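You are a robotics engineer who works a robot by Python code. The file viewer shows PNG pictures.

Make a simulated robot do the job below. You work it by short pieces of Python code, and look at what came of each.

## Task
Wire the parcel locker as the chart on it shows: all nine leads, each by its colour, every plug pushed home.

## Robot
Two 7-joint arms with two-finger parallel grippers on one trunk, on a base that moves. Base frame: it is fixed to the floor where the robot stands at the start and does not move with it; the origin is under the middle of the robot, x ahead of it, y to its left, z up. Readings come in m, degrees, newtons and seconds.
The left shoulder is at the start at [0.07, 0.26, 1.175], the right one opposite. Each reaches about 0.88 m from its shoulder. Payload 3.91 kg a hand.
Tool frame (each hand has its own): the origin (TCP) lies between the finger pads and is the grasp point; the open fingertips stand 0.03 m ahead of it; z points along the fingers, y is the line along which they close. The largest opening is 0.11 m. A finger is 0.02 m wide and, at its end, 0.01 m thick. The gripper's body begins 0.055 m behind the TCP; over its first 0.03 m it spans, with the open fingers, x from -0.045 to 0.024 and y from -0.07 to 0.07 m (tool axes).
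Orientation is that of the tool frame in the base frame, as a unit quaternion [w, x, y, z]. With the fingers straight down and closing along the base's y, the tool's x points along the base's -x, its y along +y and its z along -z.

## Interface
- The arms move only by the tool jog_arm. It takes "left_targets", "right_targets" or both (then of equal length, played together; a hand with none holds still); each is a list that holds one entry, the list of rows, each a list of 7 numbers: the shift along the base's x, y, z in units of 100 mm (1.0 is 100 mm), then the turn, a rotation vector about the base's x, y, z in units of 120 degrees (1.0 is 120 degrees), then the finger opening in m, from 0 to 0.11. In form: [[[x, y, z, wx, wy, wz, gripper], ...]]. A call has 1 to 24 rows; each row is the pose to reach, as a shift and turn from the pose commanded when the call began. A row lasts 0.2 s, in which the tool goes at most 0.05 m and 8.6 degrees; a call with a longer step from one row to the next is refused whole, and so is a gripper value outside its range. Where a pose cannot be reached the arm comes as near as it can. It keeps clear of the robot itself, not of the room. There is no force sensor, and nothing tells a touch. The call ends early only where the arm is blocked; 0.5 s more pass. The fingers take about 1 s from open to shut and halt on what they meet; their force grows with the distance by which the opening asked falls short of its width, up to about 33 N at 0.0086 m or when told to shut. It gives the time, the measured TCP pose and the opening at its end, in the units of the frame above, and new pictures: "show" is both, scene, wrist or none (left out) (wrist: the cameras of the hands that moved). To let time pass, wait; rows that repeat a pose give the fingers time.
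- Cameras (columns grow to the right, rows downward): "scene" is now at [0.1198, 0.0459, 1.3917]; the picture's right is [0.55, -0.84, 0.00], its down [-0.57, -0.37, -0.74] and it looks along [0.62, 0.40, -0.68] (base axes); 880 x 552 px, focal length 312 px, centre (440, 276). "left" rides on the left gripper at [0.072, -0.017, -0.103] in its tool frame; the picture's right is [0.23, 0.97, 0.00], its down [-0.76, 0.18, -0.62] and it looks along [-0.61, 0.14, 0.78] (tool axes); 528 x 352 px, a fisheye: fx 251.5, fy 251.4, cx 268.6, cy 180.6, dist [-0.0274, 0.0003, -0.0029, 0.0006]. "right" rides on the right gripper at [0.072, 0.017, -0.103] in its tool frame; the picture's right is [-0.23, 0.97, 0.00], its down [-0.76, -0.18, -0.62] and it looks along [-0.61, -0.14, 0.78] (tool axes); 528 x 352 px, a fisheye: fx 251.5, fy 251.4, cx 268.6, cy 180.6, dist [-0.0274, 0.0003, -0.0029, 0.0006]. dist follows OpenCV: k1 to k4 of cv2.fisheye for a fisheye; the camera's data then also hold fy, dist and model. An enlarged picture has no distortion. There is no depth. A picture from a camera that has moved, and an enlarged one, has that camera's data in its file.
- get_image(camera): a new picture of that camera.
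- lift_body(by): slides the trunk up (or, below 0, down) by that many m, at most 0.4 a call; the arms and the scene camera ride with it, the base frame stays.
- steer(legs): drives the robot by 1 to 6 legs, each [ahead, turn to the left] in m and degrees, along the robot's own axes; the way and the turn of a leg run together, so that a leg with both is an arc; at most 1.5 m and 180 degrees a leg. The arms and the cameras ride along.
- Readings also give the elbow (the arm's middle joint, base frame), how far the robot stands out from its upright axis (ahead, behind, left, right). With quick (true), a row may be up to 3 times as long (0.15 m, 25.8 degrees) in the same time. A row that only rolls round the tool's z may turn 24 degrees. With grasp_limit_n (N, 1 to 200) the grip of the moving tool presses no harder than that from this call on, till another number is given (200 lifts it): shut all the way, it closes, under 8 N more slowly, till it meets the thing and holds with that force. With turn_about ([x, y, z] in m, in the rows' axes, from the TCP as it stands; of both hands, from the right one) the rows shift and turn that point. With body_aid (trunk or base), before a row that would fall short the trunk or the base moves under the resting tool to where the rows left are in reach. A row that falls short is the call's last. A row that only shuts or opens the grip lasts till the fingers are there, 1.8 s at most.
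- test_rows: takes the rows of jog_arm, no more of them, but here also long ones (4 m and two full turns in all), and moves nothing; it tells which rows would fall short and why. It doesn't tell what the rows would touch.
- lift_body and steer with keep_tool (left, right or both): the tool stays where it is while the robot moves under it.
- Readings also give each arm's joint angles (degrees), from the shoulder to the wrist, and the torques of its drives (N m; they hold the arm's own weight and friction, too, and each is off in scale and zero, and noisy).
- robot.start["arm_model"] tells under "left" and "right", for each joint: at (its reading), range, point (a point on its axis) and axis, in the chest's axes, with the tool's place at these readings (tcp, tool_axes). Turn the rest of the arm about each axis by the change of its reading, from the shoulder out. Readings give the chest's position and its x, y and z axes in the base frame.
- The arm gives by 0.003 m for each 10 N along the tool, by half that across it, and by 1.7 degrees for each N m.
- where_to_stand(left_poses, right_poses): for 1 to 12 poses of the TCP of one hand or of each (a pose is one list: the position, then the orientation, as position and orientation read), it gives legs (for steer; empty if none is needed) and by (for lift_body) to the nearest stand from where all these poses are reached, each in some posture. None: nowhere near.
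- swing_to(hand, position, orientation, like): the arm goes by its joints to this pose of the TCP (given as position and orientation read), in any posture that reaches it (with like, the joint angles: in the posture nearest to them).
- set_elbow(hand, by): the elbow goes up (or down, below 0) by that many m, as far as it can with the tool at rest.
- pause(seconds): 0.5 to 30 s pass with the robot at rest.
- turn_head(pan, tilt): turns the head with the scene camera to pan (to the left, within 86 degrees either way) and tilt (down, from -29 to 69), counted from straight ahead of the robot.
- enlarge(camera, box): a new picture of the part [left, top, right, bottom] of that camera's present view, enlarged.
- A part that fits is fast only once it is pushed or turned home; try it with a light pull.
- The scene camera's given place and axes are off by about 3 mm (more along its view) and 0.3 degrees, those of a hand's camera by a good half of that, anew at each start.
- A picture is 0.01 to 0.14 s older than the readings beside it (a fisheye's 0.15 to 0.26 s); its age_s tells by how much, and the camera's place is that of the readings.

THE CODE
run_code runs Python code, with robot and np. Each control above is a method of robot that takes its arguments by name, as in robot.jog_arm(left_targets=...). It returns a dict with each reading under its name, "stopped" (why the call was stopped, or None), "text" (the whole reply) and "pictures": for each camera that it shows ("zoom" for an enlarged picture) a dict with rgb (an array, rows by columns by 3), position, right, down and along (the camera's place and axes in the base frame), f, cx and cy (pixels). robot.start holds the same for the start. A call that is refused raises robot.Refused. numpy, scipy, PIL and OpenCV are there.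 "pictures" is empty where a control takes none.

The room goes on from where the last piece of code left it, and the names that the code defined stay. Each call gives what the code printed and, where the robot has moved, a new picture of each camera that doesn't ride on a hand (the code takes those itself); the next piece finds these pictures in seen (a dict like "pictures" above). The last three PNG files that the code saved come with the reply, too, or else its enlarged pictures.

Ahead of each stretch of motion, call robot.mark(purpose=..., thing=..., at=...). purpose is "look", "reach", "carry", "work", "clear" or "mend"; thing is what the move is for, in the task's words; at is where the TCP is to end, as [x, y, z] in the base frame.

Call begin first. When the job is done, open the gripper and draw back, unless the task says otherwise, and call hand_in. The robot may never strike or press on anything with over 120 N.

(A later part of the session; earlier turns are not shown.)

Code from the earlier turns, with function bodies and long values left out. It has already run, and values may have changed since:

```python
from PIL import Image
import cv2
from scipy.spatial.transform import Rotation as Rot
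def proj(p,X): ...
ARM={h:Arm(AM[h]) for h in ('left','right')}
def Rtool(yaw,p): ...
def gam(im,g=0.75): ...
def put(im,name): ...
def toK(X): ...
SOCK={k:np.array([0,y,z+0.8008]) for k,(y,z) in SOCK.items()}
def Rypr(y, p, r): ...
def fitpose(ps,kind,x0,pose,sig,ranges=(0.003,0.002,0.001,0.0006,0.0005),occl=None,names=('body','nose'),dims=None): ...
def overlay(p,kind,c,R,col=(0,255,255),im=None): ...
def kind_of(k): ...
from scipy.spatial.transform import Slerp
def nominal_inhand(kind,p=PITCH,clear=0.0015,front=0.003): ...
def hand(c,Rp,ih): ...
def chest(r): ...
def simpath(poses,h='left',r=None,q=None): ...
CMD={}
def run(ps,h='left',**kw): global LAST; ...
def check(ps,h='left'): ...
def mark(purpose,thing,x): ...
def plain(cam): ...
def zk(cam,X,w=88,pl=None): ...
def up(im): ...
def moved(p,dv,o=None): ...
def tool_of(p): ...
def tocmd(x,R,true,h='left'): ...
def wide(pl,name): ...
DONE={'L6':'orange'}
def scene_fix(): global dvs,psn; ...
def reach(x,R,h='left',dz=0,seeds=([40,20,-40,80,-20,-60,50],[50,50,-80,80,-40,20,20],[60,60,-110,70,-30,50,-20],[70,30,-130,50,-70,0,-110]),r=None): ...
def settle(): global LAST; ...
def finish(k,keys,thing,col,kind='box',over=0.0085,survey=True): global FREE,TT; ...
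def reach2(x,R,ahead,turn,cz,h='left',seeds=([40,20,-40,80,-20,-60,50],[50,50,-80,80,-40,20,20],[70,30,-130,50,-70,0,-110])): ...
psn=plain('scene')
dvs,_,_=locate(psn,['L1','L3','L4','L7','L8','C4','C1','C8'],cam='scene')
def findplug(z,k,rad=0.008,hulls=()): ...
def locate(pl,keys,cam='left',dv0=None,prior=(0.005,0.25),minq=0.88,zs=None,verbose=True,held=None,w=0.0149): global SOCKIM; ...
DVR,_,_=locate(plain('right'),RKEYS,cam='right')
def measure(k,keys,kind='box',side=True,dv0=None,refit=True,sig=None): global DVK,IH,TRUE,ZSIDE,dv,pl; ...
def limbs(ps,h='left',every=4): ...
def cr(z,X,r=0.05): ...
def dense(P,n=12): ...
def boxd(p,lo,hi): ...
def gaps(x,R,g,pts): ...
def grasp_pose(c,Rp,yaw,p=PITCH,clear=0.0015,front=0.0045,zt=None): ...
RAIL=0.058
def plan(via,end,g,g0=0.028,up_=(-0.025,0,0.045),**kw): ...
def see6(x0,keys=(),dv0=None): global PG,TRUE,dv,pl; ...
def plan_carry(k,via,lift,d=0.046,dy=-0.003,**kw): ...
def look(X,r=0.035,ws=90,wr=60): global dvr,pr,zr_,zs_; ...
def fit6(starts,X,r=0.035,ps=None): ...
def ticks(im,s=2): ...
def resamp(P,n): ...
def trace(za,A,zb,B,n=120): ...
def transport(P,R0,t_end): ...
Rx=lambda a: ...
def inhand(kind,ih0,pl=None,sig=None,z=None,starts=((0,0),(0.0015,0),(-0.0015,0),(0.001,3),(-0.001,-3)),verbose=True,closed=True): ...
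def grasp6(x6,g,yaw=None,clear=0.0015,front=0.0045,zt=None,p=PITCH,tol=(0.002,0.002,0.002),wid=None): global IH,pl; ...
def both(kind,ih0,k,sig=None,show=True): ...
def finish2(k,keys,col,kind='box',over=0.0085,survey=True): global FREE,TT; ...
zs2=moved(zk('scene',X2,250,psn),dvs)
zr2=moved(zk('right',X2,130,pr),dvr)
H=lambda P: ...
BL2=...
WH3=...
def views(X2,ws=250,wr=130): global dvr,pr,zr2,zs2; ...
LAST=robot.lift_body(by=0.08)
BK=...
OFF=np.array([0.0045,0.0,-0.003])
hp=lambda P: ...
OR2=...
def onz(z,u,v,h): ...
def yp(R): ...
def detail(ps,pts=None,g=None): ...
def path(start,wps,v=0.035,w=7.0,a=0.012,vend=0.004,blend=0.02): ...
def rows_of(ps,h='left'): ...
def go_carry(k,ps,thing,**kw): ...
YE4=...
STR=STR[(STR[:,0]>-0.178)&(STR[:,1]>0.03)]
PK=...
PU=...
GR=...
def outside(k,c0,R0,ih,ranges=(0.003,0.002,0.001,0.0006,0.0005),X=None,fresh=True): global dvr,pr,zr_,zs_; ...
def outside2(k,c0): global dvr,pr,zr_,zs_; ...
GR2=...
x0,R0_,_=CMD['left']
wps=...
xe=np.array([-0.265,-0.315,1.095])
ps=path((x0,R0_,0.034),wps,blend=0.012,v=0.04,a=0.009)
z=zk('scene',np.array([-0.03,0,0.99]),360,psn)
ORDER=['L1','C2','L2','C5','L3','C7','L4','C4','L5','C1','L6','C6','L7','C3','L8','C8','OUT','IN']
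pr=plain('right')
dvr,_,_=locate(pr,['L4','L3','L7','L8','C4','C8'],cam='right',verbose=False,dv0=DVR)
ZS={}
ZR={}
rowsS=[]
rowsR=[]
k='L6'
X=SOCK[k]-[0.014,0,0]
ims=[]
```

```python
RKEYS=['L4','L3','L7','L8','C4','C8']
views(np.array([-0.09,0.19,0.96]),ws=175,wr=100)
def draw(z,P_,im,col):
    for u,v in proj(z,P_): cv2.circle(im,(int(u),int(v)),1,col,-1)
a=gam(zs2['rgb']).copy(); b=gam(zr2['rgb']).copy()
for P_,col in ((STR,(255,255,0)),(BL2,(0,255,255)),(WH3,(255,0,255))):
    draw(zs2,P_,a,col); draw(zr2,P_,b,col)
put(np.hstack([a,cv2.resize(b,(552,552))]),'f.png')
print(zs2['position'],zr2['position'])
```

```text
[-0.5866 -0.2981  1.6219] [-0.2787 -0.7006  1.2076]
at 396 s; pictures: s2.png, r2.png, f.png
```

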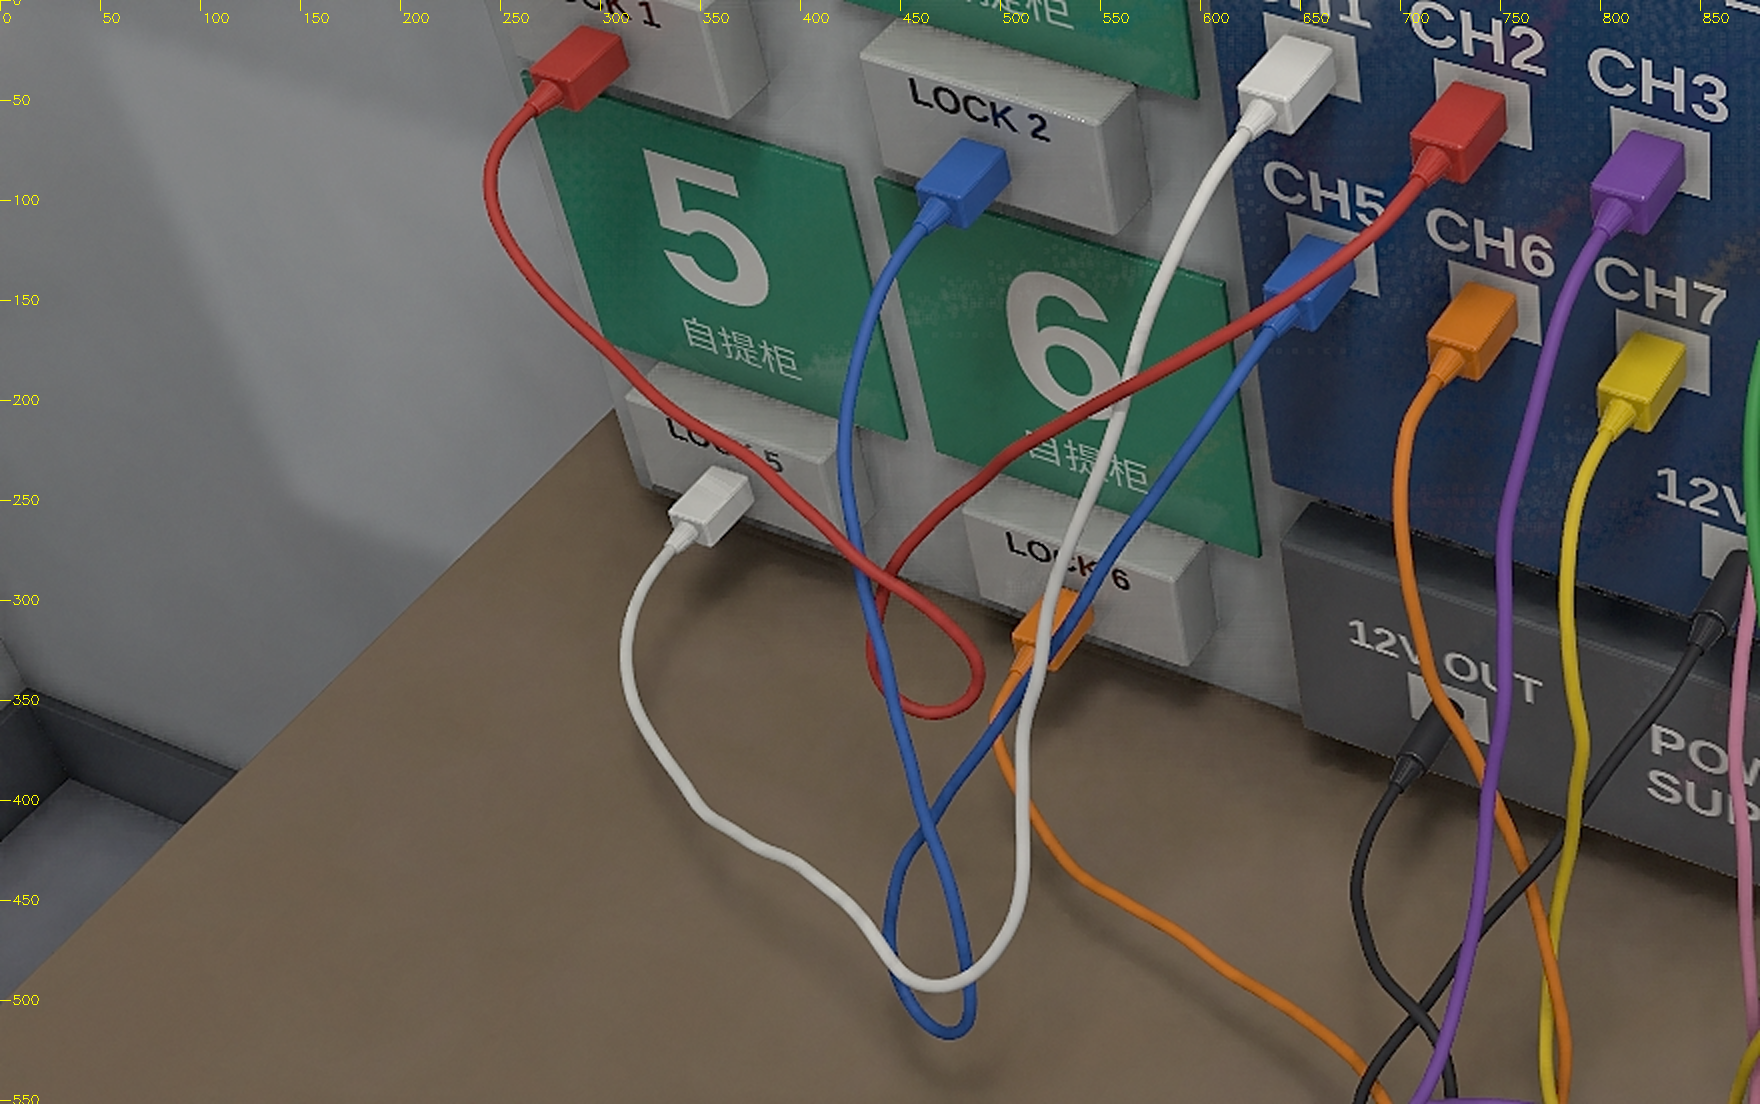

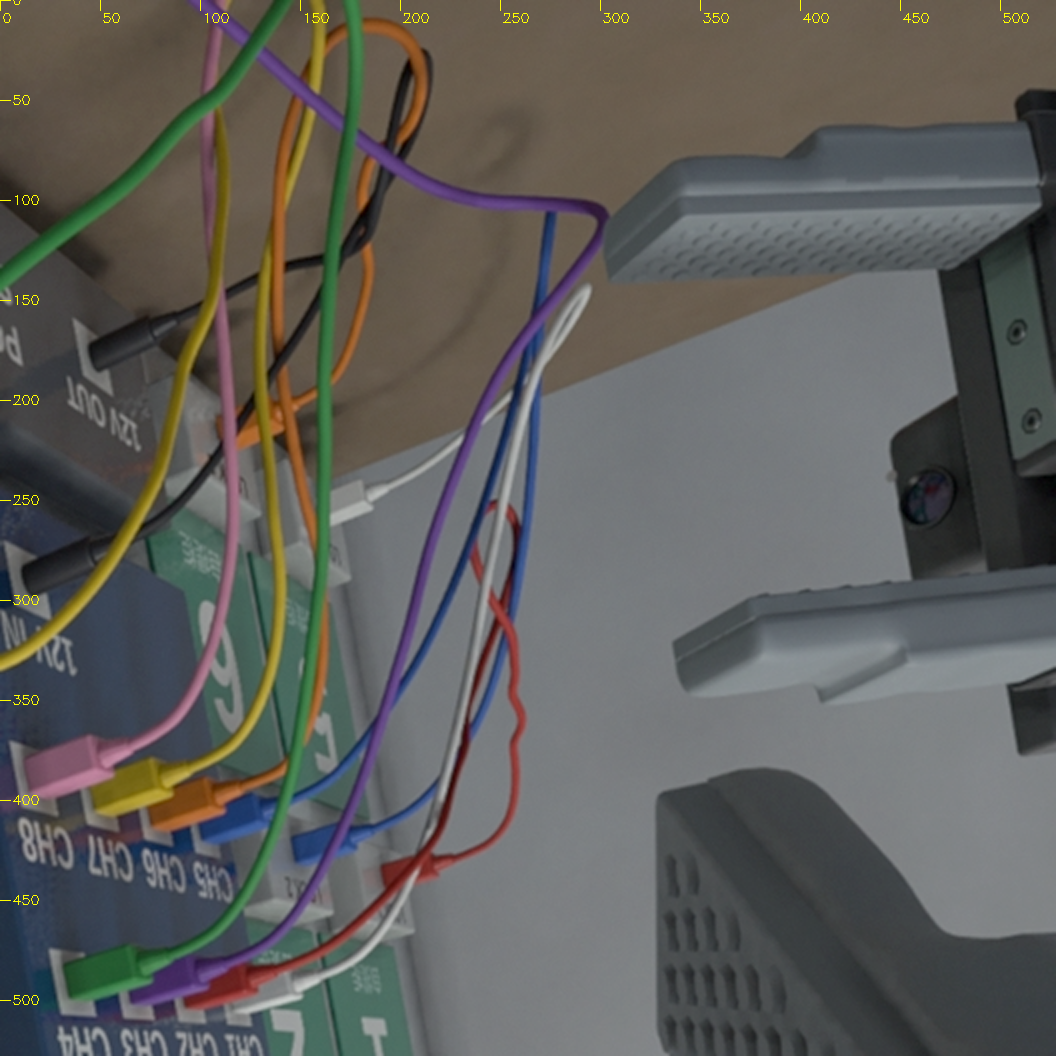

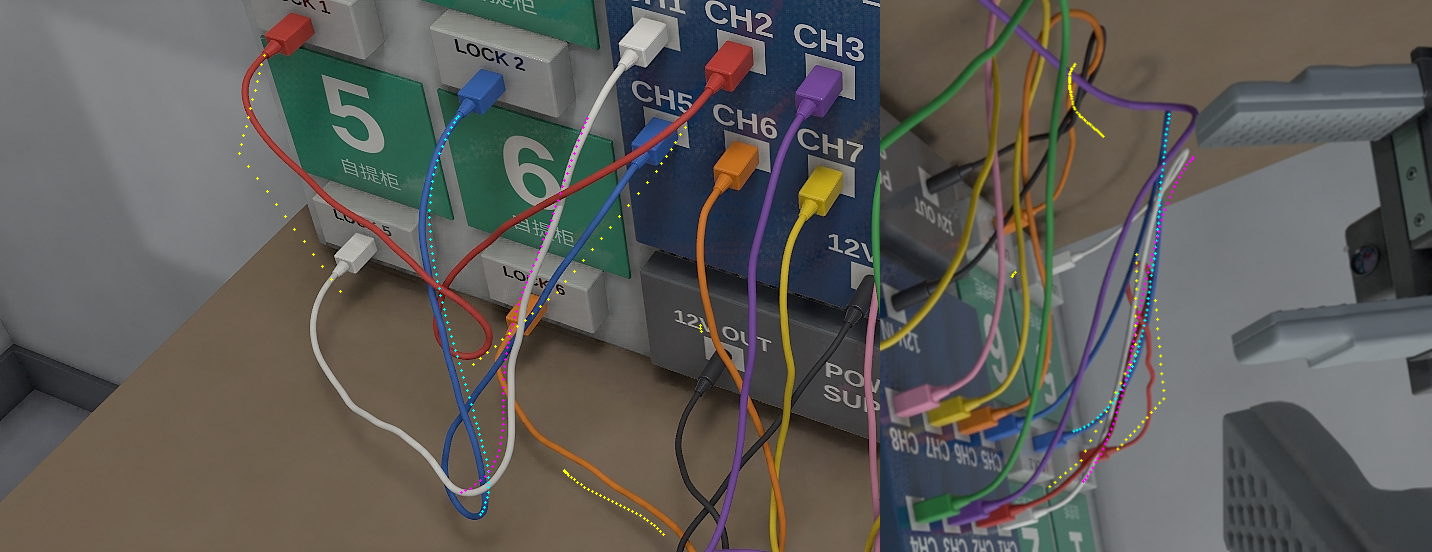

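```python
def tr(A,B): return trace(zs2,H(A),zr2,H(B))
Wa=tr([(1243,130),(1205,190),(1160,280),(1133,360),(1112,445),(1075,530),(1048,610),(1026,710),(1021,800),(1021,890),(1005,945),(970,978),(935,987)],
      [(305,986),(350,968),(390,925),(420,860),(448,780),(468,690),(488,580),(512,450),(535,380),(562,335),(584,302),(589,287)])
Wb=tr([(935,987),(900,970),(870,932),(835,893),(790,862),(745,843),(705,812),(665,755),(632,695),(627,640),(640,590),(668,548)],
      [(589,287),(575,300),(555,335),(530,375),(505,402),(465,435),(425,468),(388,489)])
Ba=tr([(922,222),(890,268),(862,340),(846,430),(850,520),(872,615),(897,720),(925,815),(953,890),(969,970),(968,1020),(950,1034)],
      [(376,828),(415,808),(445,780),(478,720),(502,650),(522,560),(533,460),(540,360),(547,280),(552,205)])
Bb=tr([(1268,332),(1225,390),(1170,470),(1115,548),(1068,625),(1010,715),(955,785),(910,850),(892,905),(893,975),(915,1015),(950,1034)],
      [(290,802),(325,785),(365,745),(405,685),(445,600),(480,520),(512,420),(535,330),(545,260),(552,205)])
Ra=tr([(530,108),(500,140),(490,185),(503,240),(548,300),(610,358),(680,413),(760,465),(830,535),(895,585),(950,622),(976,660),(970,697),(935,713)],
      [(455,858),(490,846),(510,820),(515,770),(521,720),(514,690),(515,650),(500,612),(484,580),(474,545),(480,515),(495,505)])
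Rb=tr([(1424,180),(1385,222),(1320,275),(1240,330),(1150,378),(1070,420),(1010,455),(950,505),(900,555),(878,605),(872,660),(892,700),(935,713)],
      [(280,972),(325,950),(370,912),(415,862),(442,815),(465,735),(490,650),(510,580),(517,535),(510,512),(495,505)])
for n,P_ in (('Wa',Wa),('Wb',Wb),('Ba',Ba),('Bb',Bb),('Ra',Ra),('Rb',Rb)): print(n,P_[np.linspace(0,len(P_)-1,9).astype(int)].round(3).tolist())
CAB={'white':np.vstack([Wa,Wb]),'blue':np.vstack([Ba,Bb[::-1]]),'red':np.vstack([Ra,Rb[::-1]])}
def handpts(x,R,g):
    def bx(lo,hi): return np.array([[a,b,c] for a in(lo[0],hi[0]) for b in(lo[1],hi[1]) for c in(lo[2],hi[2])])
    t=np.linspace(0,6.28,16); P_=[bx([-0.01,g/2,-0.055],[0.01,g/2+0.0155,0.03]),bx([-0.01,-g/2-0.0155,-0.055],[0.01,-g/2,0.03]),bx([-0.045,-RAIL,-0.085],[0.024,RAIL,-0.055]),
        np.array([[0.045*np.cos(a),0.045*np.sin(a),z_] for a in t for z_ in(-0.085,-0.24)]),bx([0.06,-0.036,-0.13],[0.098,0,-0.095]),bx([0.03,-0.025,-0.145],[0.08,-0.008,-0.12])]
    return [x+p@R.T for p in P_]
def three(poses,name='three.png'):
    s=1700; V=[lambda p:np.c_[(0.40-p[:,1])*s,(1.16-p[:,2])*s],lambda p:np.c_[(p[:,0]+0.30)*s,(1.16-p[:,2])*s],lambda p:np.c_[(0.40-p[:,1])*s,(0.04-p[:,0])*s]]; ims=[]
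    for v,wd in zip(V,(720,580,720)):
        im=np.full((640,wd,3),90,np.uint8)
        for x,R,g in poses:
            for p in handpts(x,R,g): cv2.polylines(im,[cv2.convexHull(v(p).astype(np.int32))],True,(0,0,0),1)
        for P_,col in ((CAB['white'],(255,255,255)),(CAB['blue'],(60,120,255)),(CAB['red'],(255,50,50)),(PU,(170,70,220)),(OR2,(255,140,0)),(BK,(20,20,20))):
            for u in v(P_): cv2.circle(im,tuple(int(a) for a in u),3,col,-1)
        for k_ in SOCK: cv2.polylines(im,[cv2.convexHull(v(SOCK[k_]+np.array([[a,b,c] for a in(0,-0.026) for b in(-.008,.008) for c in(-.0065,.0065)])).astype(np.int32))],True,(255,200,0),1)
        ims.append(im); ims.append(np.zeros((640,6,3),np.uint8))
    put(np.hstack(ims),name)
x,R=hand(SOCK['L6'],np.eye(3),nominal_inhand('box',p=42,front=0.0055)); three([(x,R,0.024)])
```

```text
max epipolar miss 0.0058
max epipolar miss 0.0012
max epipolar miss 0.0033
max epipolar miss 0.001
max epipolar miss 0.001
max epipolar miss 0.0015
Wa [[-0.034, 0.079, 1.112], [-0.062, 0.079, 1.105], [-0.081, 0.087, 1.078], [-0.098, 0.091, 1.046], [-0.11, 0.105, 1.007], [-0.121, 0.113, 0.972], [-0.134, 0.115, 0.936], [-0.153, 0.108, 0.908], [-0.171, 0.128, 0.881]]
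Wb [[-0.17, 0.132, 0.878], [-0.158, 0.161, 0.871], [-0.145, 0.194, 0.869], [-0.136, 0.231, 0.858], [-0.118, 0.269, 0.853], [-0.097, 0.302, 0.848], [-0.076, 0.324, 0.847], [-0.057, 0.333, 0.85], [-0.037, 0.335, 0.852]]
Ba [[-0.036, 0.195, 1.042], [-0.066, 0.192, 1.033], [-0.09, 0.189, 1.011], [-0.108, 0.179, 0.985], [-0.124, 0.164, 0.96], [-0.135, 0.154, 0.931], [-0.146, 0.139, 0.903], [-0.155, 0.13, 0.875], [-0.162, 0.137, 0.842]]
Bb [[-0.038, 0.078, 1.043], [-0.064, 0.083, 1.032], [-0.085, 0.095, 1.01], [-0.1, 0.108, 0.983], [-0.116, 0.123, 0.953], [-0.129, 0.142, 0.92], [-0.14, 0.161, 0.884], [-0.15, 0.165, 0.854], [-0.161, 0.141, 0.84]]
Ra [[-0.037, 0.336, 1.041], [-0.064, 0.329, 1.035], [-0.077, 0.31, 1.014], [-0.092, 0.266, 1.006], [-0.101, 0.225, 1.001], [-0.11, 0.189, 0.991], [-0.113, 0.155, 0.976], [-0.111, 0.142, 0.956], [-0.12, 0.151, 0.937]]
Rb [[-0.039, 0.024, 1.115], [-0.061, 0.033, 1.107], [-0.078, 0.052, 1.091], [-0.089, 0.077, 1.072], [-0.095, 0.109, 1.046], [-0.1, 0.139, 1.016], [-0.108, 0.164, 0.985], [-0.119, 0.171, 0.957], [-0.121, 0.154, 0.937]]
at 396 s; pictures: none, as the robot has not moved
```

View three.png

```text
The path three.png is not an absolute path, it should start with `/`. Maybe you meant /three.png?
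```

```python
import os
print(os.getcwd(),[f for f in os.listdir('.') if 'three' in f])
three([(x,R,0.024)],'t3.png')
```

```text
/workdir/runs/start0 ['three.png']
at 396 s; pictures: none, as the robot has not moved
```

```python
im=np.array(Image.open('t3.png')); print(im.shape); put(cv2.resize(im,None,fx=0.85,fy=0.85,interpolation=cv2.INTER_AREA),'f.png')
```

```text
(640, 2038, 3)
at 396 s; pictures: f.png
```

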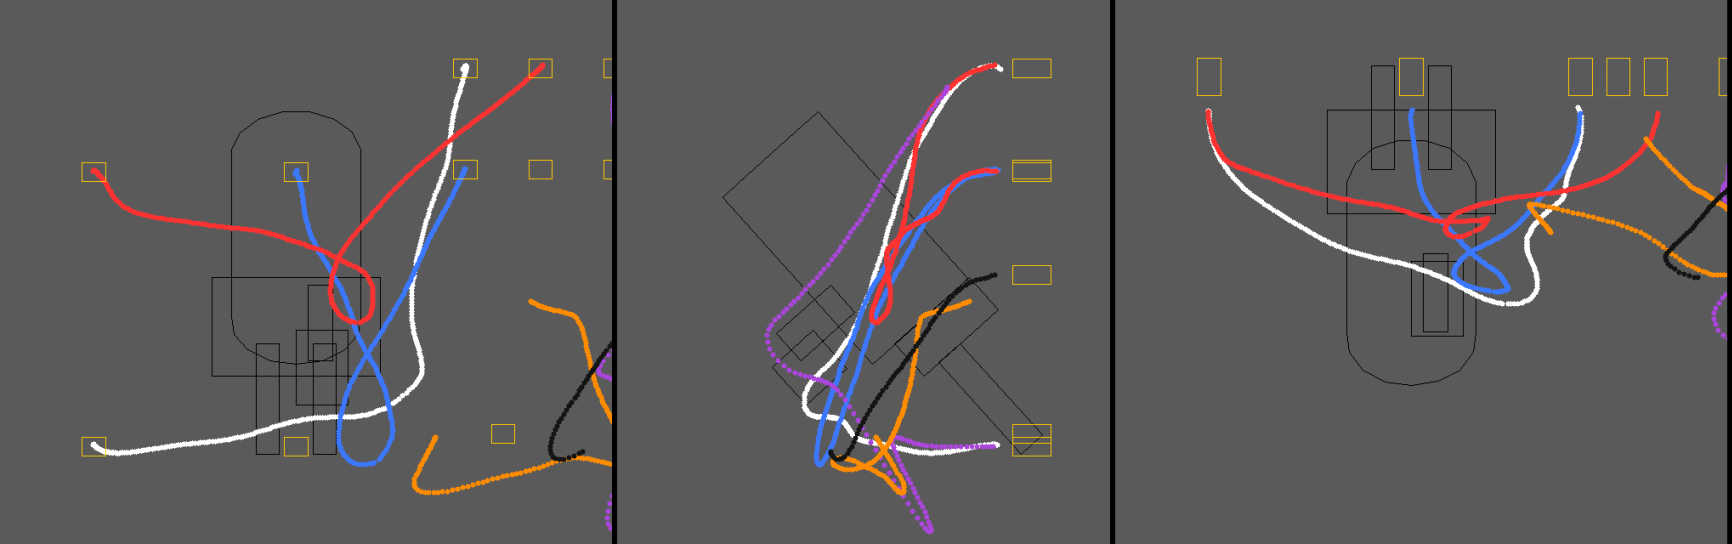

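```python
for k in ORDER:
    kd=kind_of(DONE[k]+'1')
    x,q,sd=fitpose([ZS[k],ZR[k]],kd,[0.0,0,0,0,0,0],lambda x:(SOCK[k]+x[:3],Rypr(*x[3:6])),[0.002,0.0004,0.0004,3,3,3 if kd=='box' else 0.01],ranges=(0.0012,0.0008,0.0006,0.0005),names=('body','boot'))
    tail=(x[:3]+Rypr(*x[3:6])@[-0.03,0,0]-[-0.03,0,0])*1000
    print(f"{k:4s}{DONE[k]:7s}",(x[:3]*1000).round(2),x[3:].round(2),'tail',tail.round(2),'q',round(q,2),'sd',sd[3:5].round(2))
```

```text
L1  red     [ 0.36  0.28 -0.08] [-0.11  0.53 -2.21] tail [ 0.36  0.33 -0.36] q 0.85 sd [0.36 0.3 ]
C2  red     [ 0.27  0.47 -0.22] [-0.4   0.43  0.1 ] tail [ 0.27  0.68 -0.45] q 0.76 sd [0.23 0.25]
L2  blue    [ 0.23  0.18 -0.11] [ 1.24  0.06 -1.86] tail [ 0.24 -0.47 -0.14] q 0.87 sd [0.3 0.3]
C5  blue    [ 0.3  0.1 -0.3] [-0.09  0.14 -1.34] tail [ 0.3   0.15 -0.37] q 0.73 sd [0.29 0.32]
L3  yellow  [-0.06  0.08 -0.01] [ 0.2   0.85 -1.06] tail [-0.06 -0.02 -0.45] q 0.85 sd [0.17 0.21]
C7  yellow  [0.11 0.22 0.03] [-0.17  0.44 -1.2 ] tail [ 0.11  0.31 -0.2 ] q 0.81 sd [0.22 0.27]
L4  green   [ 0.11 -0.29  0.16] [-0.45  0.61 -2.09] tail [ 0.11 -0.06 -0.16] q 0.7 sd [0.17 0.19]
C4  green   [-0.05  0.12 -0.06] [ 0.33  0.63 -0.34] tail [-0.05 -0.06 -0.39] q 0.85 sd [0.19 0.22]
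L5  white   [0.05 0.17 0.14] [ 0.06  0.62 -1.48] tail [ 0.06  0.14 -0.19] q 0.88 sd [0.37 0.41]
C1  white   [ 0.23  0.21 -0.07] [-0.09  1.13 -0.18] tail [ 0.24  0.26 -0.66] q 0.83 sd [0.24 0.25]
L6  orange  [-1.15 -0.1  -0.04] [ 1.68  0.84 -0.09] tail [-1.14 -0.98 -0.48] q 0.71 sd [0.36 0.49]
C6  orange  [0.   0.21 0.03] [-0.1   0.24 -0.77] tail [ 0.    0.26 -0.1 ] q 0.83 sd [0.23 0.27]
L7  purple  [ 0.14  0.15 -0.32] [-0.31  0.27 -0.71] tail [ 0.14  0.31 -0.46] q 0.9 sd [0.18 0.33]
C3  purple  [0.09 0.11 0.03] [-0.22  0.37 -1.08] tail [ 0.09  0.23 -0.17] q 0.82 sd [0.21 0.24]
L8  pink    [ 0.13  0.03 -0.13] [-0.23  0.43 -0.42] tail [ 0.14  0.15 -0.36] q 0.93 sd [0.15 0.27]
C8  pink    [ 0.17 -0.11 -0.02] [-0.15  0.94 -0.6 ] tail [ 0.17 -0.03 -0.52] q 0.92 sd [0.19 0.24]
OUT black   [ 0.54  0.42 -0.58] [-0.37  0.33 -0.  ] tail [ 0.54  0.61 -0.76] q 0.75 sd [0.31 0.46]
IN  black   [ 0.34  0.16 -0.32] [-0.19  1.01 -0.  ] tail [ 0.34  0.26 -0.85] q 0.67 sd [0.31 0.36]
at 396 s; pictures: none, as the robot has not moved
```

```python
Kc=np.array([[251.5,0,268.6],[0,251.4,180.6],[0,0,1]]); Dc=np.array([-0.0274,0.0003,-0.0029,0.0006])
def fray(u,v):
    p=cv2.fisheye.undistortPoints(np.array([[[u/2,v/2]]],float),Kc,Dc)[0,0]; d=np.r_[p,1]; return d/np.linalg.norm(d)
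AX=np.array([[0.23,0.97,0],[-0.76,0.18,-0.62],[-0.61,0.14,0.78]])
rays=[]
for xt,yw,uv in (((-0.3037,0.0506,0.8564),131.15,(485,330)),((-0.294,0.132,0.856),118.7,(336,330)),((-0.26,0.149,0.856),117.6,(306,330))):
    R_=Rtool(yw,42); o=np.array(xt)+R_@[0.072,-0.017,-0.103]; d=R_@(fray(*uv)@AX); rays.append((o,d)); print(o.round(3),d.round(3),round(np.degrees(np.arctan2(d[1],d[0])),1))
pr=plain('right'); wide(pr,'a.png')
for uv in ((28,300),(70,530),(105,640),(125,450),(170,620)):
    d=fray(*uv)@np.array([pr['right'],pr['down'],pr['along']]); print(uv,pr['position'].round(3),d.round(3),round(np.degrees(np.arctan2(d[1],d[0])),1))
    if uv==(70,530): rays.append((pr['position'],d))
A=np.array([[-d[1],d[0]]/np.hypot(*d[:2]) for o,d in rays]); b=np.array([a@o[:2] for a,(o,d) in zip(A,rays)])
print(np.linalg.lstsq(A[:3],b[:3],rcond=None)[:2],np.linalg.lstsq(A,b,rcond=None)[:2])
```

```text
[-0.21  -0.03   0.885] [-0.663  0.717 -0.214] 132.8
[-0.22   0.033  0.884] [-0.229  0.962 -0.156] 103.4
[-0.188  0.048  0.884] [-0.153  0.979 -0.143] 98.9
(28, 300) [-0.279 -0.702  1.207] [ 0.97   0.014 -0.242] 0.8
(70, 530) [-0.279 -0.702  1.207] [0.988 0.017 0.157] 1.0
(105, 640) [-0.279 -0.702  1.207] [ 0.938 -0.003  0.348] -0.2
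(125, 450) [-0.279 -0.702  1.207] [0.983 0.178 0.047] 10.3
(170, 620) [-0.279 -0.702  1.207] [0.924 0.142 0.354] 8.8
(array([-0.1833, -0.0625]), array([0.0003])) (array([ 0.0018, -0.5807]), array([0.0748]))
at 396 s; pictures: a.png
```

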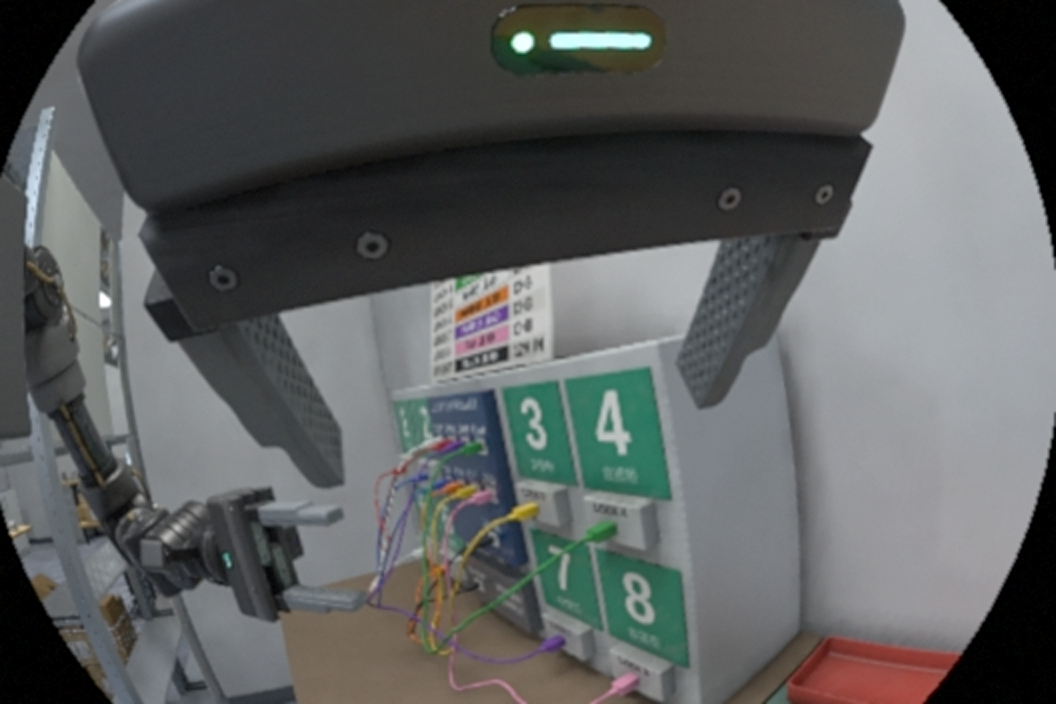

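```python
rays=[]
for xt,yw,uv in (((-0.3037,0.0506,0.8564),131.15,(485,330)),((-0.294,0.132,0.856),118.7,(336,330)),((-0.26,0.149,0.856),117.6,(306,330))):
    R_=Rtool(yw,42); o=np.array(xt)+R_@[0.072,-0.017,-0.103]; d=R_@(fray(1056-uv[0],704-uv[1])@AX); rays.append((o,d)); print(o.round(3),d.round(3),round(np.degrees(np.arctan2(d[1],d[0])),1))
for uv in ((40,160),(70,530),(105,640),(125,380),(190,630)):
    d=fray(1056-uv[0],704-uv[1])@np.array([pr['right'],pr['down'],pr['along']]); print(uv,pr['position'].round(3),d.round(3),round(np.degrees(np.arctan2(d[1],d[0])),1))
    if uv==(70,530): rays.append((pr['position'],d))
A=np.array([[-d[1],d[0]]/np.hypot(*d[:2]) for o,d in rays]); b=np.array([a@o[:2] for a,(o,d) in zip(A,rays)])
print(np.linalg.lstsq(A[:3],b[:3],rcond=None)[:2],np.linalg.lstsq(A,b,rcond=None)[:2])
```

```text
[-0.21  -0.03   0.885] [-0.793  0.589 -0.157] 143.4
[-0.22   0.033  0.884] [-0.832  0.518 -0.191] 148.1
[-0.188  0.048  0.884] [-0.852  0.481 -0.196] 150.5
(40, 160) [-0.279 -0.702  1.207] [-0.395  0.782  0.483] 116.8
(70, 530) [-0.279 -0.702  1.207] [-0.426  0.893 -0.143] 115.5
(105, 640) [-0.279 -0.702  1.207] [-0.414  0.846 -0.337] 116.1
(125, 380) [-0.279 -0.702  1.207] [-0.263  0.959  0.103] 105.3
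(190, 630) [-0.279 -0.702  1.207] [-0.247  0.9   -0.359] 105.3
(array([-0.7181,  0.3457]), array([0.])) (array([-0.8042,  0.4003]), array([0.0001]))
at 396 s; pictures: none, as the robot has not moved
```

```python
def sd_parts(x,R,g,pts):
    p=(pts-x)@R; q=p.copy(); q[:,1]=np.abs(q[:,1])
    def sb(p,lo,hi):
        lo=np.array(lo);hi=np.array(hi); d=np.maximum(lo-p,p-hi); return np.linalg.norm(np.maximum(d,0),axis=1)+np.minimum(d.max(1),0)
    a=np.hypot(p[:,0]+0.003,p[:,1])-0.045; b=np.maximum(p[:,2]+0.085,-0.24-p[:,2])
    d={'finger':sb(q,[-0.01,g/2,-0.055],[0.01,g/2+0.0155,0.03]),'rail':sb(p,[-0.045,-RAIL,-0.085],[0.024,RAIL,-0.055]),
       'body':np.hypot(np.maximum(a,0),np.maximum(b,0))+np.minimum(np.maximum(a,b),0),
       'cam':np.minimum(np.linalg.norm(p-[0.079,-0.018,-0.112],axis=1)-0.022,sb(p,[0.03,-0.03,-0.145],[0.08,0.0,-0.12]))}
    return {k:round(float(v.min())*1000) for k,v in d.items()}
def worst(x,R,g):
    out={}
    for n,P_ in CAB.items():
        d=sd_parts(x,R,g,P_); k_=min(d,key=d.get); out[n]=(k_,d[k_])
    return out
PO=SOCK['L6']+[-0.001,0,0]
for p in (50,56,62,66):
    xg,Rg=hand(PO,np.eye(3),nominal_inhand('box',p=p,front=0.005))
    print(p,xg.round(3),'cam z',(xg+Rg@[0.079,0,-0.112]).round(3),reach(xg,Rg))
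    for d in ((0,0,0),(-0.004,0,0.017),(-0.02,0,0.004)):
        print('   ',d,{n:sd_parts(xg+d,Rg,0.026,P_) for n,P_ in CAB.items()})
xg,Rg=hand(PO,np.eye(3),nominal_inhand('box',p=60,front=0.005))
def three2(poses):
    three(poses,'t3.png'); put(cv2.resize(np.array(Image.open('t3.png')),None,fx=0.85,fy=0.85,interpolation=cv2.INTER_AREA),'f.png')
three2([(xg,Rg,0.026)])
```

```text
50 [-0.035  0.195  0.873] cam z [-0.172  0.195  0.884] (48, [21, 47, -33, 50, -11, -5, 59])
    (0, 0, 0) {'white': {'finger': 67, 'rail': 38, 'body': 32, 'cam': 1}, 'blue': {'finger': 52, 'rail': 15, 'body': -14, 'cam': 11}, 'red': {'finger': 53, 'rail': 20, 'body': -20, 'cam': 26}}
    (-0.004, 0, 0.017) {'white': {'finger': 72, 'rail': 28, 'body': 35, 'cam': 16}, 'blue': {'finger': 47, 'rail': 6, 'body': -19, 'cam': 21}, 'red': {'finger': 40, 'rail': 6, 'body': -21, 'cam': 27}}
    (-0.02, 0, 0.004) {'white': {'finger': 54, 'rail': 26, 'body': 30, 'cam': 19}, 'blue': {'finger': 33, 'rail': -3, 'body': -10, 'cam': 30}, 'red': {'finger': 36, 'rail': 2, 'body': -15, 'cam': 44}}
56 [-0.036  0.195  0.871] cam z [-0.173  0.195  0.868] (47, [17, 44, -28, 49, -6, 0, 54])
    (0, 0, 0) {'white': {'finger': 60, 'rail': 38, 'body': 20, 'cam': -1}, 'blue': {'finger': 49, 'rail': 14, 'body': -8, 'cam': 7}, 'red': {'finger': 53, 'rail': 19, 'body': -16, 'cam': 39}}
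    (-0.004, 0, 0.017) {'white': {'finger': 67, 'rail': 30, 'body': 33, 'cam': 6}, 'blue': {'finger': 44, 'rail': 5, 'body': -13, 'cam': 16}, 'red': {'finger': 41, 'rail': 7, 'body': -19, 'cam': 34}}
    (-0.02, 0, 0.004) {'white': {'finger': 46, 'rail': 26, 'body': 18, 'cam': 16}, 'blue': {'finger': 30, 'rail': -5, 'body': -5, 'cam': 26}, 'red': {'finger': 36, 'rail': 1, 'body': -11, 'cam': 54}}
62 [-0.037  0.195  0.869] cam z [-0.173  0.195  0.852] (44, [16, 41, -22, 46, -2, 6, 49])
    (0, 0, 0) {'white': {'finger': 53, 'rail': 28, 'body': 8, 'cam': 6}, 'blue': {'finger': 48, 'rail': 15, 'body': -4, 'cam': 3}, 'red': {'finger': 54, 'rail': 17, 'body': -8, 'cam': 53}}
    (-0.004, 0, 0.017) {'white': {'finger': 60, 'rail': 30, 'body': 22, 'cam': 2}, 'blue': {'finger': 42, 'rail': 6, 'body': -8, 'cam': 10}, 'red': {'finger': 41, 'rail': 6, 'body': -15, 'cam': 45}}
    (-0.02, 0, 0.004) {'white': {'finger': 39, 'rail': 20, 'body': 7, 'cam': 19}, 'blue': {'finger': 28, 'rail': -5, 'body': -2, 'cam': 21}, 'red': {'finger': 38, 'rail': -2, 'body': -4, 'cam': 65}}
66 [-0.037  0.195  0.867] cam z [-0.172  0.195  0.841] (41, [15, 38, -19, 43, -1, 11, 45])
    (0, 0, 0) {'white': {'finger': 50, 'rail': 22, 'body': 0, 'cam': 9}, 'blue': {'finger': 48, 'rail': 16, 'body': -3, 'cam': 1}, 'red': {'finger': 55, 'rail': 15, 'body': -2, 'cam': 62}}
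    (-0.004, 0, 0.017) {'white': {'finger': 55, 'rail': 30, 'body': 14, 'cam': 5}, 'blue': {'finger': 41, 'rail': 6, 'body': -5, 'cam': 6}, 'red': {'finger': 41, 'rail': 5, 'body': -11, 'cam': 52}}
    (-0.02, 0, 0.004) {'white': {'finger': 35, 'rail': 13, 'body': 0, 'cam': 24}, 'blue': {'finger': 28, 'rail': -4, 'body': 1, 'cam': 18}, 'red': {'finger': 40, 'rail': -4, 'body': 1, 'cam': 73}}
at 396 s; pictures: f.png
```

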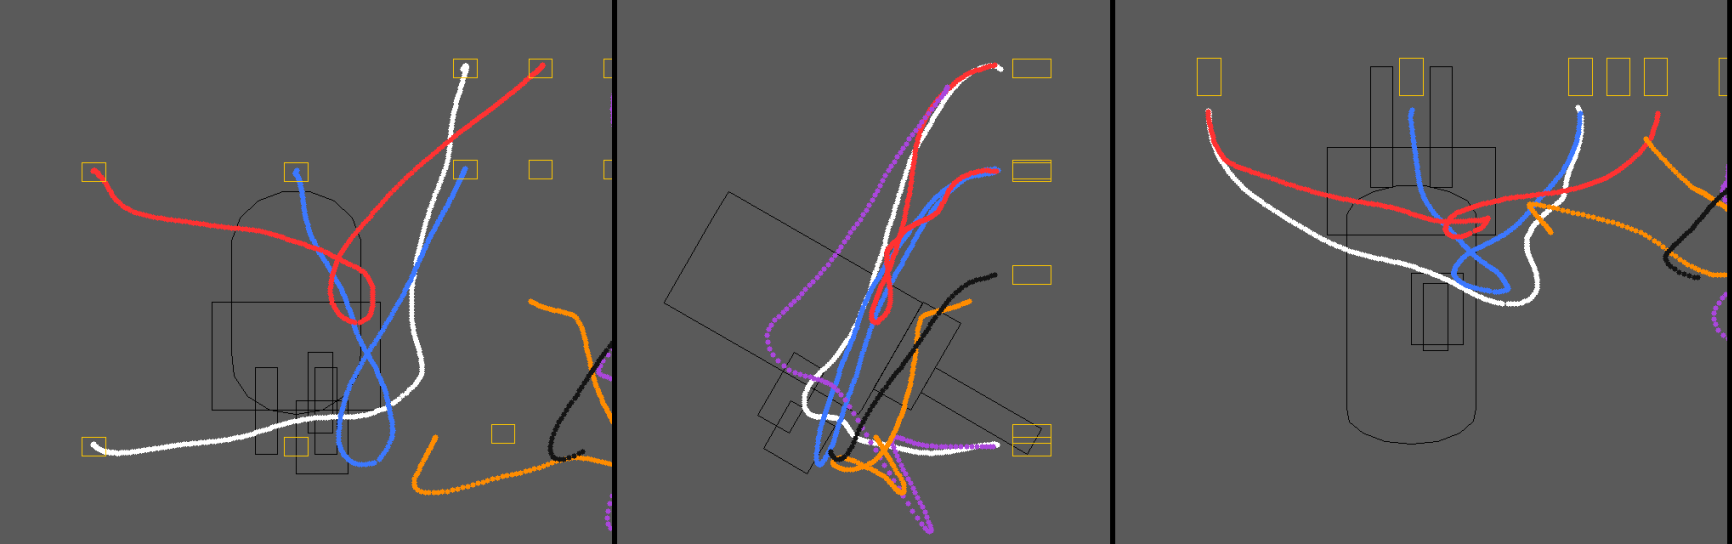

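```python
P6=62; IH6=nominal_inhand('box',p=P6,front=0.005,clear=0.0005); xg,Rg=hand(PO,np.eye(3),IH6)
x0,R0_,g0=CMD['left']; R2=Rtool(-16,60); S=Slerp([0,1],Rot.from_matrix([R0_,R2]))
W=[(np.array([-0.262,-0.05,1.05]),S(0.55).as_matrix(),0.04),(np.array([-0.245,0.21,0.955]),R2,0.028),(np.array([-0.155,0.272,0.905]),Rtool(-8,62),0.028),(np.array([-0.052,0.255,0.889]),Rtool(-2,62),0.028)]
ps=path(CMD['left'],[(x-OFF,R,g) for x,R,g in W],blend=0.03,v=0.046,w=8.0); check(ps); limbs(ps)
OTH=np.vstack([PK,PU,YE4,OR2,BK,GR[:70],GR2]); o=simpath([(x,R) for x,R,g in ps]); c_,Rc_=chest(LAST)
for (x,R,g),(q,e,m) in zip(ps,o):
    el=toK(c_+Rc_@ARM['left'].fk(np.radians(q),True)[2][3])
    print(x.round(3),q.round(),round(m),'elbow',el.round(2),worst(x+OFF,R,g),min(gaps(x+OFF,R,g,OTH).values()))
```

```text
rows 22 max err 0.0001 min margin 15 end q [ 14.  47. -24.  44.  -5.  13.  53.]
every row is in reach
shoulder [-0.6  -0.08  1.41] elbow end [-0.46  0.18  1.16] max x -0.46 wrist end [-0.22  0.26  0.98] max x -0.22
[-0.265 -0.307  1.094] [  2.  33. -50. 123.  16. -13. 107.] 21 elbow [-0.54  0.1   1.08] {'white': ('body', 344), 'blue': ('body', 362), 'red': ('body', 329)} 130
[-0.265 -0.289  1.091] [  1.  36. -49. 124.  16. -14. 106.] 20 elbow [-0.54  0.12  1.09] {'white': ('body', 332), 'blue': ('rail', 349), 'red': ('body', 317)} 125
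[-0.265 -0.26   1.086] [ -0.  41. -48. 126.  15. -15. 105.] 18 elbow [-0.54  0.15  1.11] {'white': ('rail', 310), 'blue': ('rail', 322), 'red': ('rail', 297)} 120
[-0.266 -0.219  1.08 ] [ -2.  48. -47. 128.  15. -15. 103.] 16 elbow [-0.55  0.18  1.14] {'white': ('rail', 275), 'blue': ('rail', 289), 'red': ('rail', 266)} 123
[-0.266 -0.178  1.073] [ -4.  55. -46. 129.  17. -15. 100.] 15 elbow [-0.55  0.22  1.17] {'white': ('rail', 242), 'blue': ('rail', 257), 'red': ('rail', 235)} 130
[-0.266 -0.136  1.067] [ -6.  62. -47. 129.  19. -15.  98.] 15 elbow [-0.55  0.24  1.21] {'white': ('rail', 212), 'blue': ('rail', 228), 'red': ('rail', 209)} 124
[-0.266 -0.094  1.06 ] [ -7.  69. -49. 128.  23. -14.  95.] 16 elbow [-0.54  0.26  1.25] {'white': ('rail', 187), 'blue': ('rail', 206), 'red': ('rail', 189)} 95
[-0.266 -0.053  1.053] [ -6.  75. -54. 127.  28. -12.  91.] 17 elbow [-0.54  0.28  1.28] {'white': ('rail', 171), 'blue': ('rail', 191), 'red': ('rail', 176)} 83
[-0.264 -0.011  1.039] [ -5.  79. -59. 123.  32. -10.  89.] 21 elbow [-0.53  0.28  1.31] {'white': ('finger', 151), 'blue': ('finger', 163), 'red': ('finger', 164)} 82
[-0.261  0.032  1.023] [ -4.  81. -62. 118.  35.  -7.  87.] 26 elbow [-0.53  0.29  1.32] {'white': ('finger', 121), 'blue': ('finger', 133), 'red': ('finger', 146)} 95
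[-0.258  0.074  1.008] [ -5.  83. -64. 113.  37.  -5.  85.] 31 elbow [-0.53  0.29  1.33] {'white': ('finger', 98), 'blue': ('finger', 110), 'red': ('finger', 119)} 103
[-0.256  0.116  0.992] [ -6.  83. -65. 107.  39.  -3.  82.] 37 elbow [-0.53  0.29  1.33] {'white': ('finger', 89), 'blue': ('finger', 91), 'red': ('finger', 100)} 123
[-0.253  0.158  0.977] [ -8.  82. -64. 100.  40.  -1.  80.] 44 elbow [-0.54  0.29  1.33] {'white': ('finger', 92), 'blue': ('finger', 84), 'red': ('finger', 90)} 152
[-0.249  0.199  0.961] [-11.  80. -61.  92.  40.   2.  78.] 44 elbow [-0.54  0.29  1.32] {'white': ('finger', 90), 'blue': ('finger', 89), 'red': ('finger', 95)} 152
[-0.224  0.228  0.944] [-11.  76. -54.  83.  35.   5.  78.] 49 elbow [-0.55  0.28  1.29] {'white': ('finger', 73), 'blue': ('finger', 72), 'red': ('finger', 77)} 141
[-0.19   0.251  0.925] [ -9.  69. -45.  73.  27.   9.  77.] 57 elbow [-0.55  0.27  1.25] {'white': ('finger', 45), 'blue': ('finger', 65), 'red': ('finger', 68)} 136
[-0.155  0.269  0.908] [ -4.  62. -38.  63.  17.  13.  73.] 61 elbow [-0.54  0.24  1.21] {'white': ('finger', 25), 'blue': ('finger', 74), 'red': ('finger', 80)} 137
[-0.12   0.265  0.902] [  2.  57. -33.  57.   9.  13.  67.] 55 elbow [-0.52  0.22  1.19] {'white': ('finger', 29), 'blue': ('rail', 51), 'red': ('rail', 49)} 130
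[-0.092  0.261  0.898] [  7.  53. -29.  53.   2.  13.  61.] 51 elbow [-0.5   0.21  1.17] {'white': ('rail', 33), 'blue': ('rail', 36), 'red': ('rail', 34)} 120
[-0.072  0.258  0.894] [ 11.  50. -24.  48.  -3.  13.  56.] 46 elbow [-0.48  0.19  1.16] {'white': ('rail', 31), 'blue': ('rail', 30), 'red': ('rail', 27)} 111
[-0.06   0.256  0.893] [ 13.  48. -23.  45.  -5.  13.  53.] 43 elbow [-0.47  0.18  1.16] {'white': ('rail', 35), 'blue': ('rail', 26), 'red': ('rail', 24)} 107
[-0.056  0.255  0.892] [ 14.  47. -24.  44.  -5.  13.  53.] 42 elbow [-0.46  0.18  1.16] {'white': ('cam', 33), 'blue': ('rail', 26), 'red': ('rail', 24)} 106
at 396 s; pictures: scene
```

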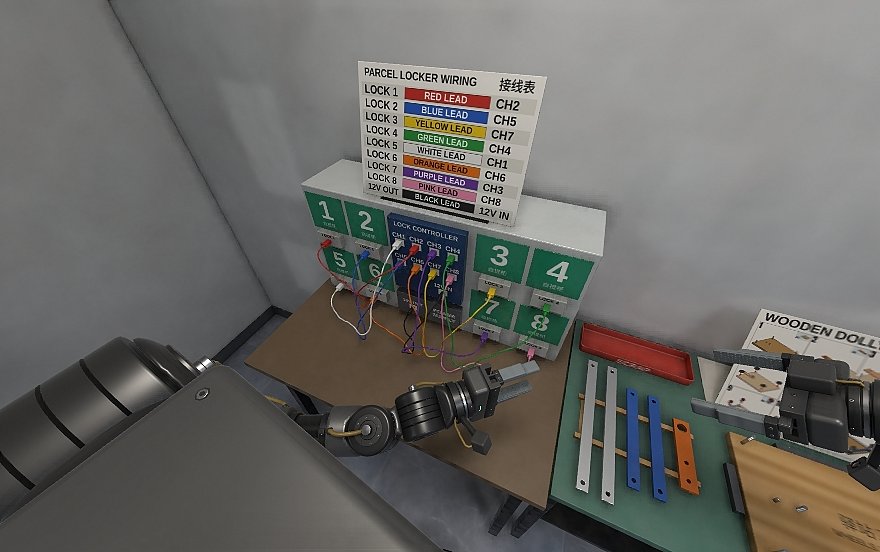

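```python
mark('mend','orange lead',xg); r=run(ps); settle()
pl=plain('left'); wide(pl,'a.png')
dv,zs,obs=locate(pl,['L5','L6','OUT'],w=LAST['left_gripper_width'])
TRUE=tool_of(moved(pl,dv)); print('true-cmd',((TRUE[0]-CMD['left'][0])*1000).round(2))
z=moved(zk('left',SOCK['L6']-[0.012,0,0],70,pl),dv); put(cv2.resize(up(gam(z['rgb'])),(900,900),interpolation=cv2.INTER_CUBIC),'g.png')
```

```text
t=401.2 rows=22 off=[ 2.8 -0.8 -2.7] rot=[ 0.12  0.22 -0.14] w=0.0283 q=[19.1, 51.3, -45.8, 43.4, 7.8, 12.8, 70.0] cz=1.4075
  settled t=401.7 off=[ 2.9 -0.9 -2.6] w=0.0283
  skip OUT 0.59
  loc mm [ 1.77  0.05 -4.02] deg [-0.05  0.03  0.  ] sd [0.87 0.93 0.83] [0.18 0.25 0.25]
  res {'L5': [0.02, 0.07, 0.96], 'L6': [-0.03, -0.04, 0.86]}
true-cmd [ 6.62  0.88 -3.82]
at 402 s; pictures: scene, a.png, g.png
```

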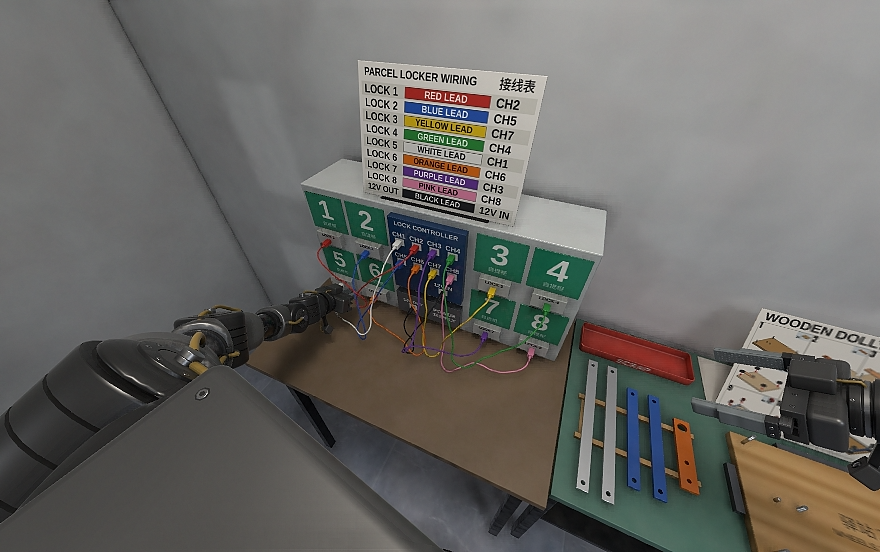

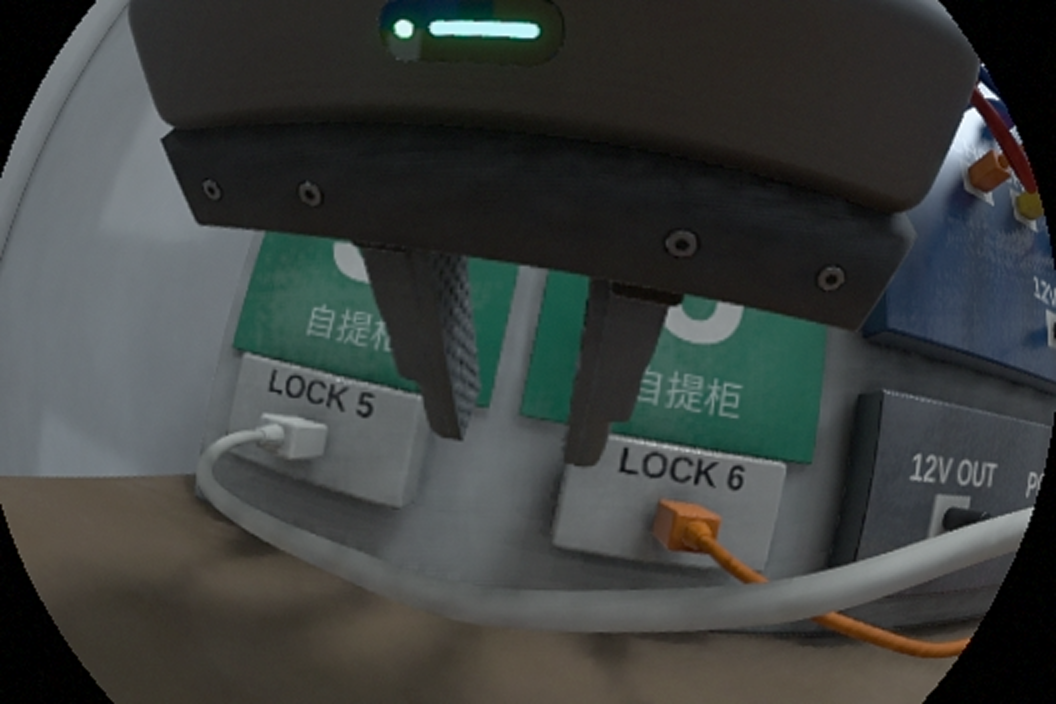

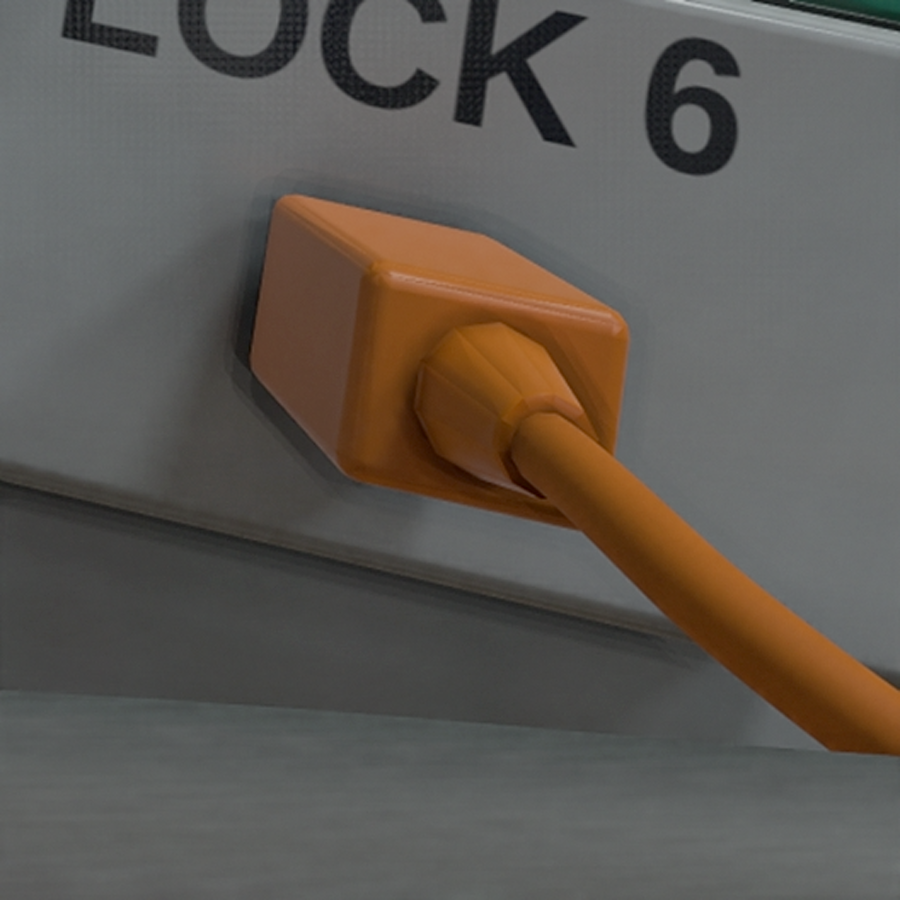

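```python
PO=SOCK['L6']+[-0.001,-0.0003,-0.0002]; xg,Rg=hand(PO,np.eye(3),IH6)
xc,Rc=tocmd(xg,Rg,TRUE)
ps=path(CMD['left'],[(xc+[-0.004,0.022,0.018],Rc,0.028),(xc+[-0.003,0.0,0.016],Rc,0.028),(xc,Rc,0.028)],v=0.016,a=0.008,vend=0.003,blend=0.006); check(ps)
d0=TRUE[0]-CMD['left'][0]
for x,R,g in ps: print(((x+d0-xg)*1000).round(1),worst(x+d0,R,g))
run(ps); settle()
pl=plain('left'); wide(pl,'a.png')
ih1,z,im=inhand('box',IH6,pl,closed=False,starts=((0,0),(0.0015,0),(-0.0015,0))); put(im,'h.png'); print('plug vs nominal, mm',(Rtool(0,P6)@(ih1[0]-IH6[0])*1000).round(2))
```

```text
rows 8 max err 0.0 min margin 43 end q [ 13.  41. -22.  49.  -1.   4.  49.]
every row is in reach
[-11.7  56.6  20.4] {'white': ('cam', 29), 'blue': ('rail', 24), 'red': ('rail', 24)}
[-9.2 45.4 19.6] {'white': ('cam', 23), 'blue': ('rail', 18), 'red': ('rail', 16)}
[-6.3 32.3 18.7] {'white': ('cam', 16), 'blue': ('rail', 17), 'red': ('rail', 13)}
[-3.9 19.1 17.7] {'white': ('cam', 9), 'blue': ('rail', 7), 'red': ('body', 2)}
[-3.3  5.7 16.5] {'white': ('cam', 4), 'blue': ('body', -2), 'red': ('body', -10)}
[-1.8  0.   9.7] {'white': ('cam', 3), 'blue': ('body', -6), 'red': ('body', -12)}
[-0.5  0.   2.5] {'white': ('cam', 6), 'blue': ('body', -4), 'red': ('body', -9)}
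[0. 0. 0.] {'white': ('body', 7), 'blue': ('body', -4), 'red': ('body', -8)}
t=403.6 rows=8 off=[ 3.  -0.5  0.6] rot=[0.1  0.31 0.18] w=0.0283 q=[19.4, 47.1, -47.6, 48.8, 11.4, 2.7, 68.9] cz=1.4087
  settled t=404.2 off=[ 3.1 -0.5  0.3] w=0.0283
  in hand: d mm [ 2.79  1.42 -1.8 ] ypr [ 4.2   1.44 -0.42] q 0.86 sd [0.46 0.38 0.05] [0.9  0.21 0.39] others [0.85, 0.55, 0.3]
plug vs nominal, mm [ 2.79  1.42 -1.8 ]
at 404 s; pictures: scene, a.png, h.png
```

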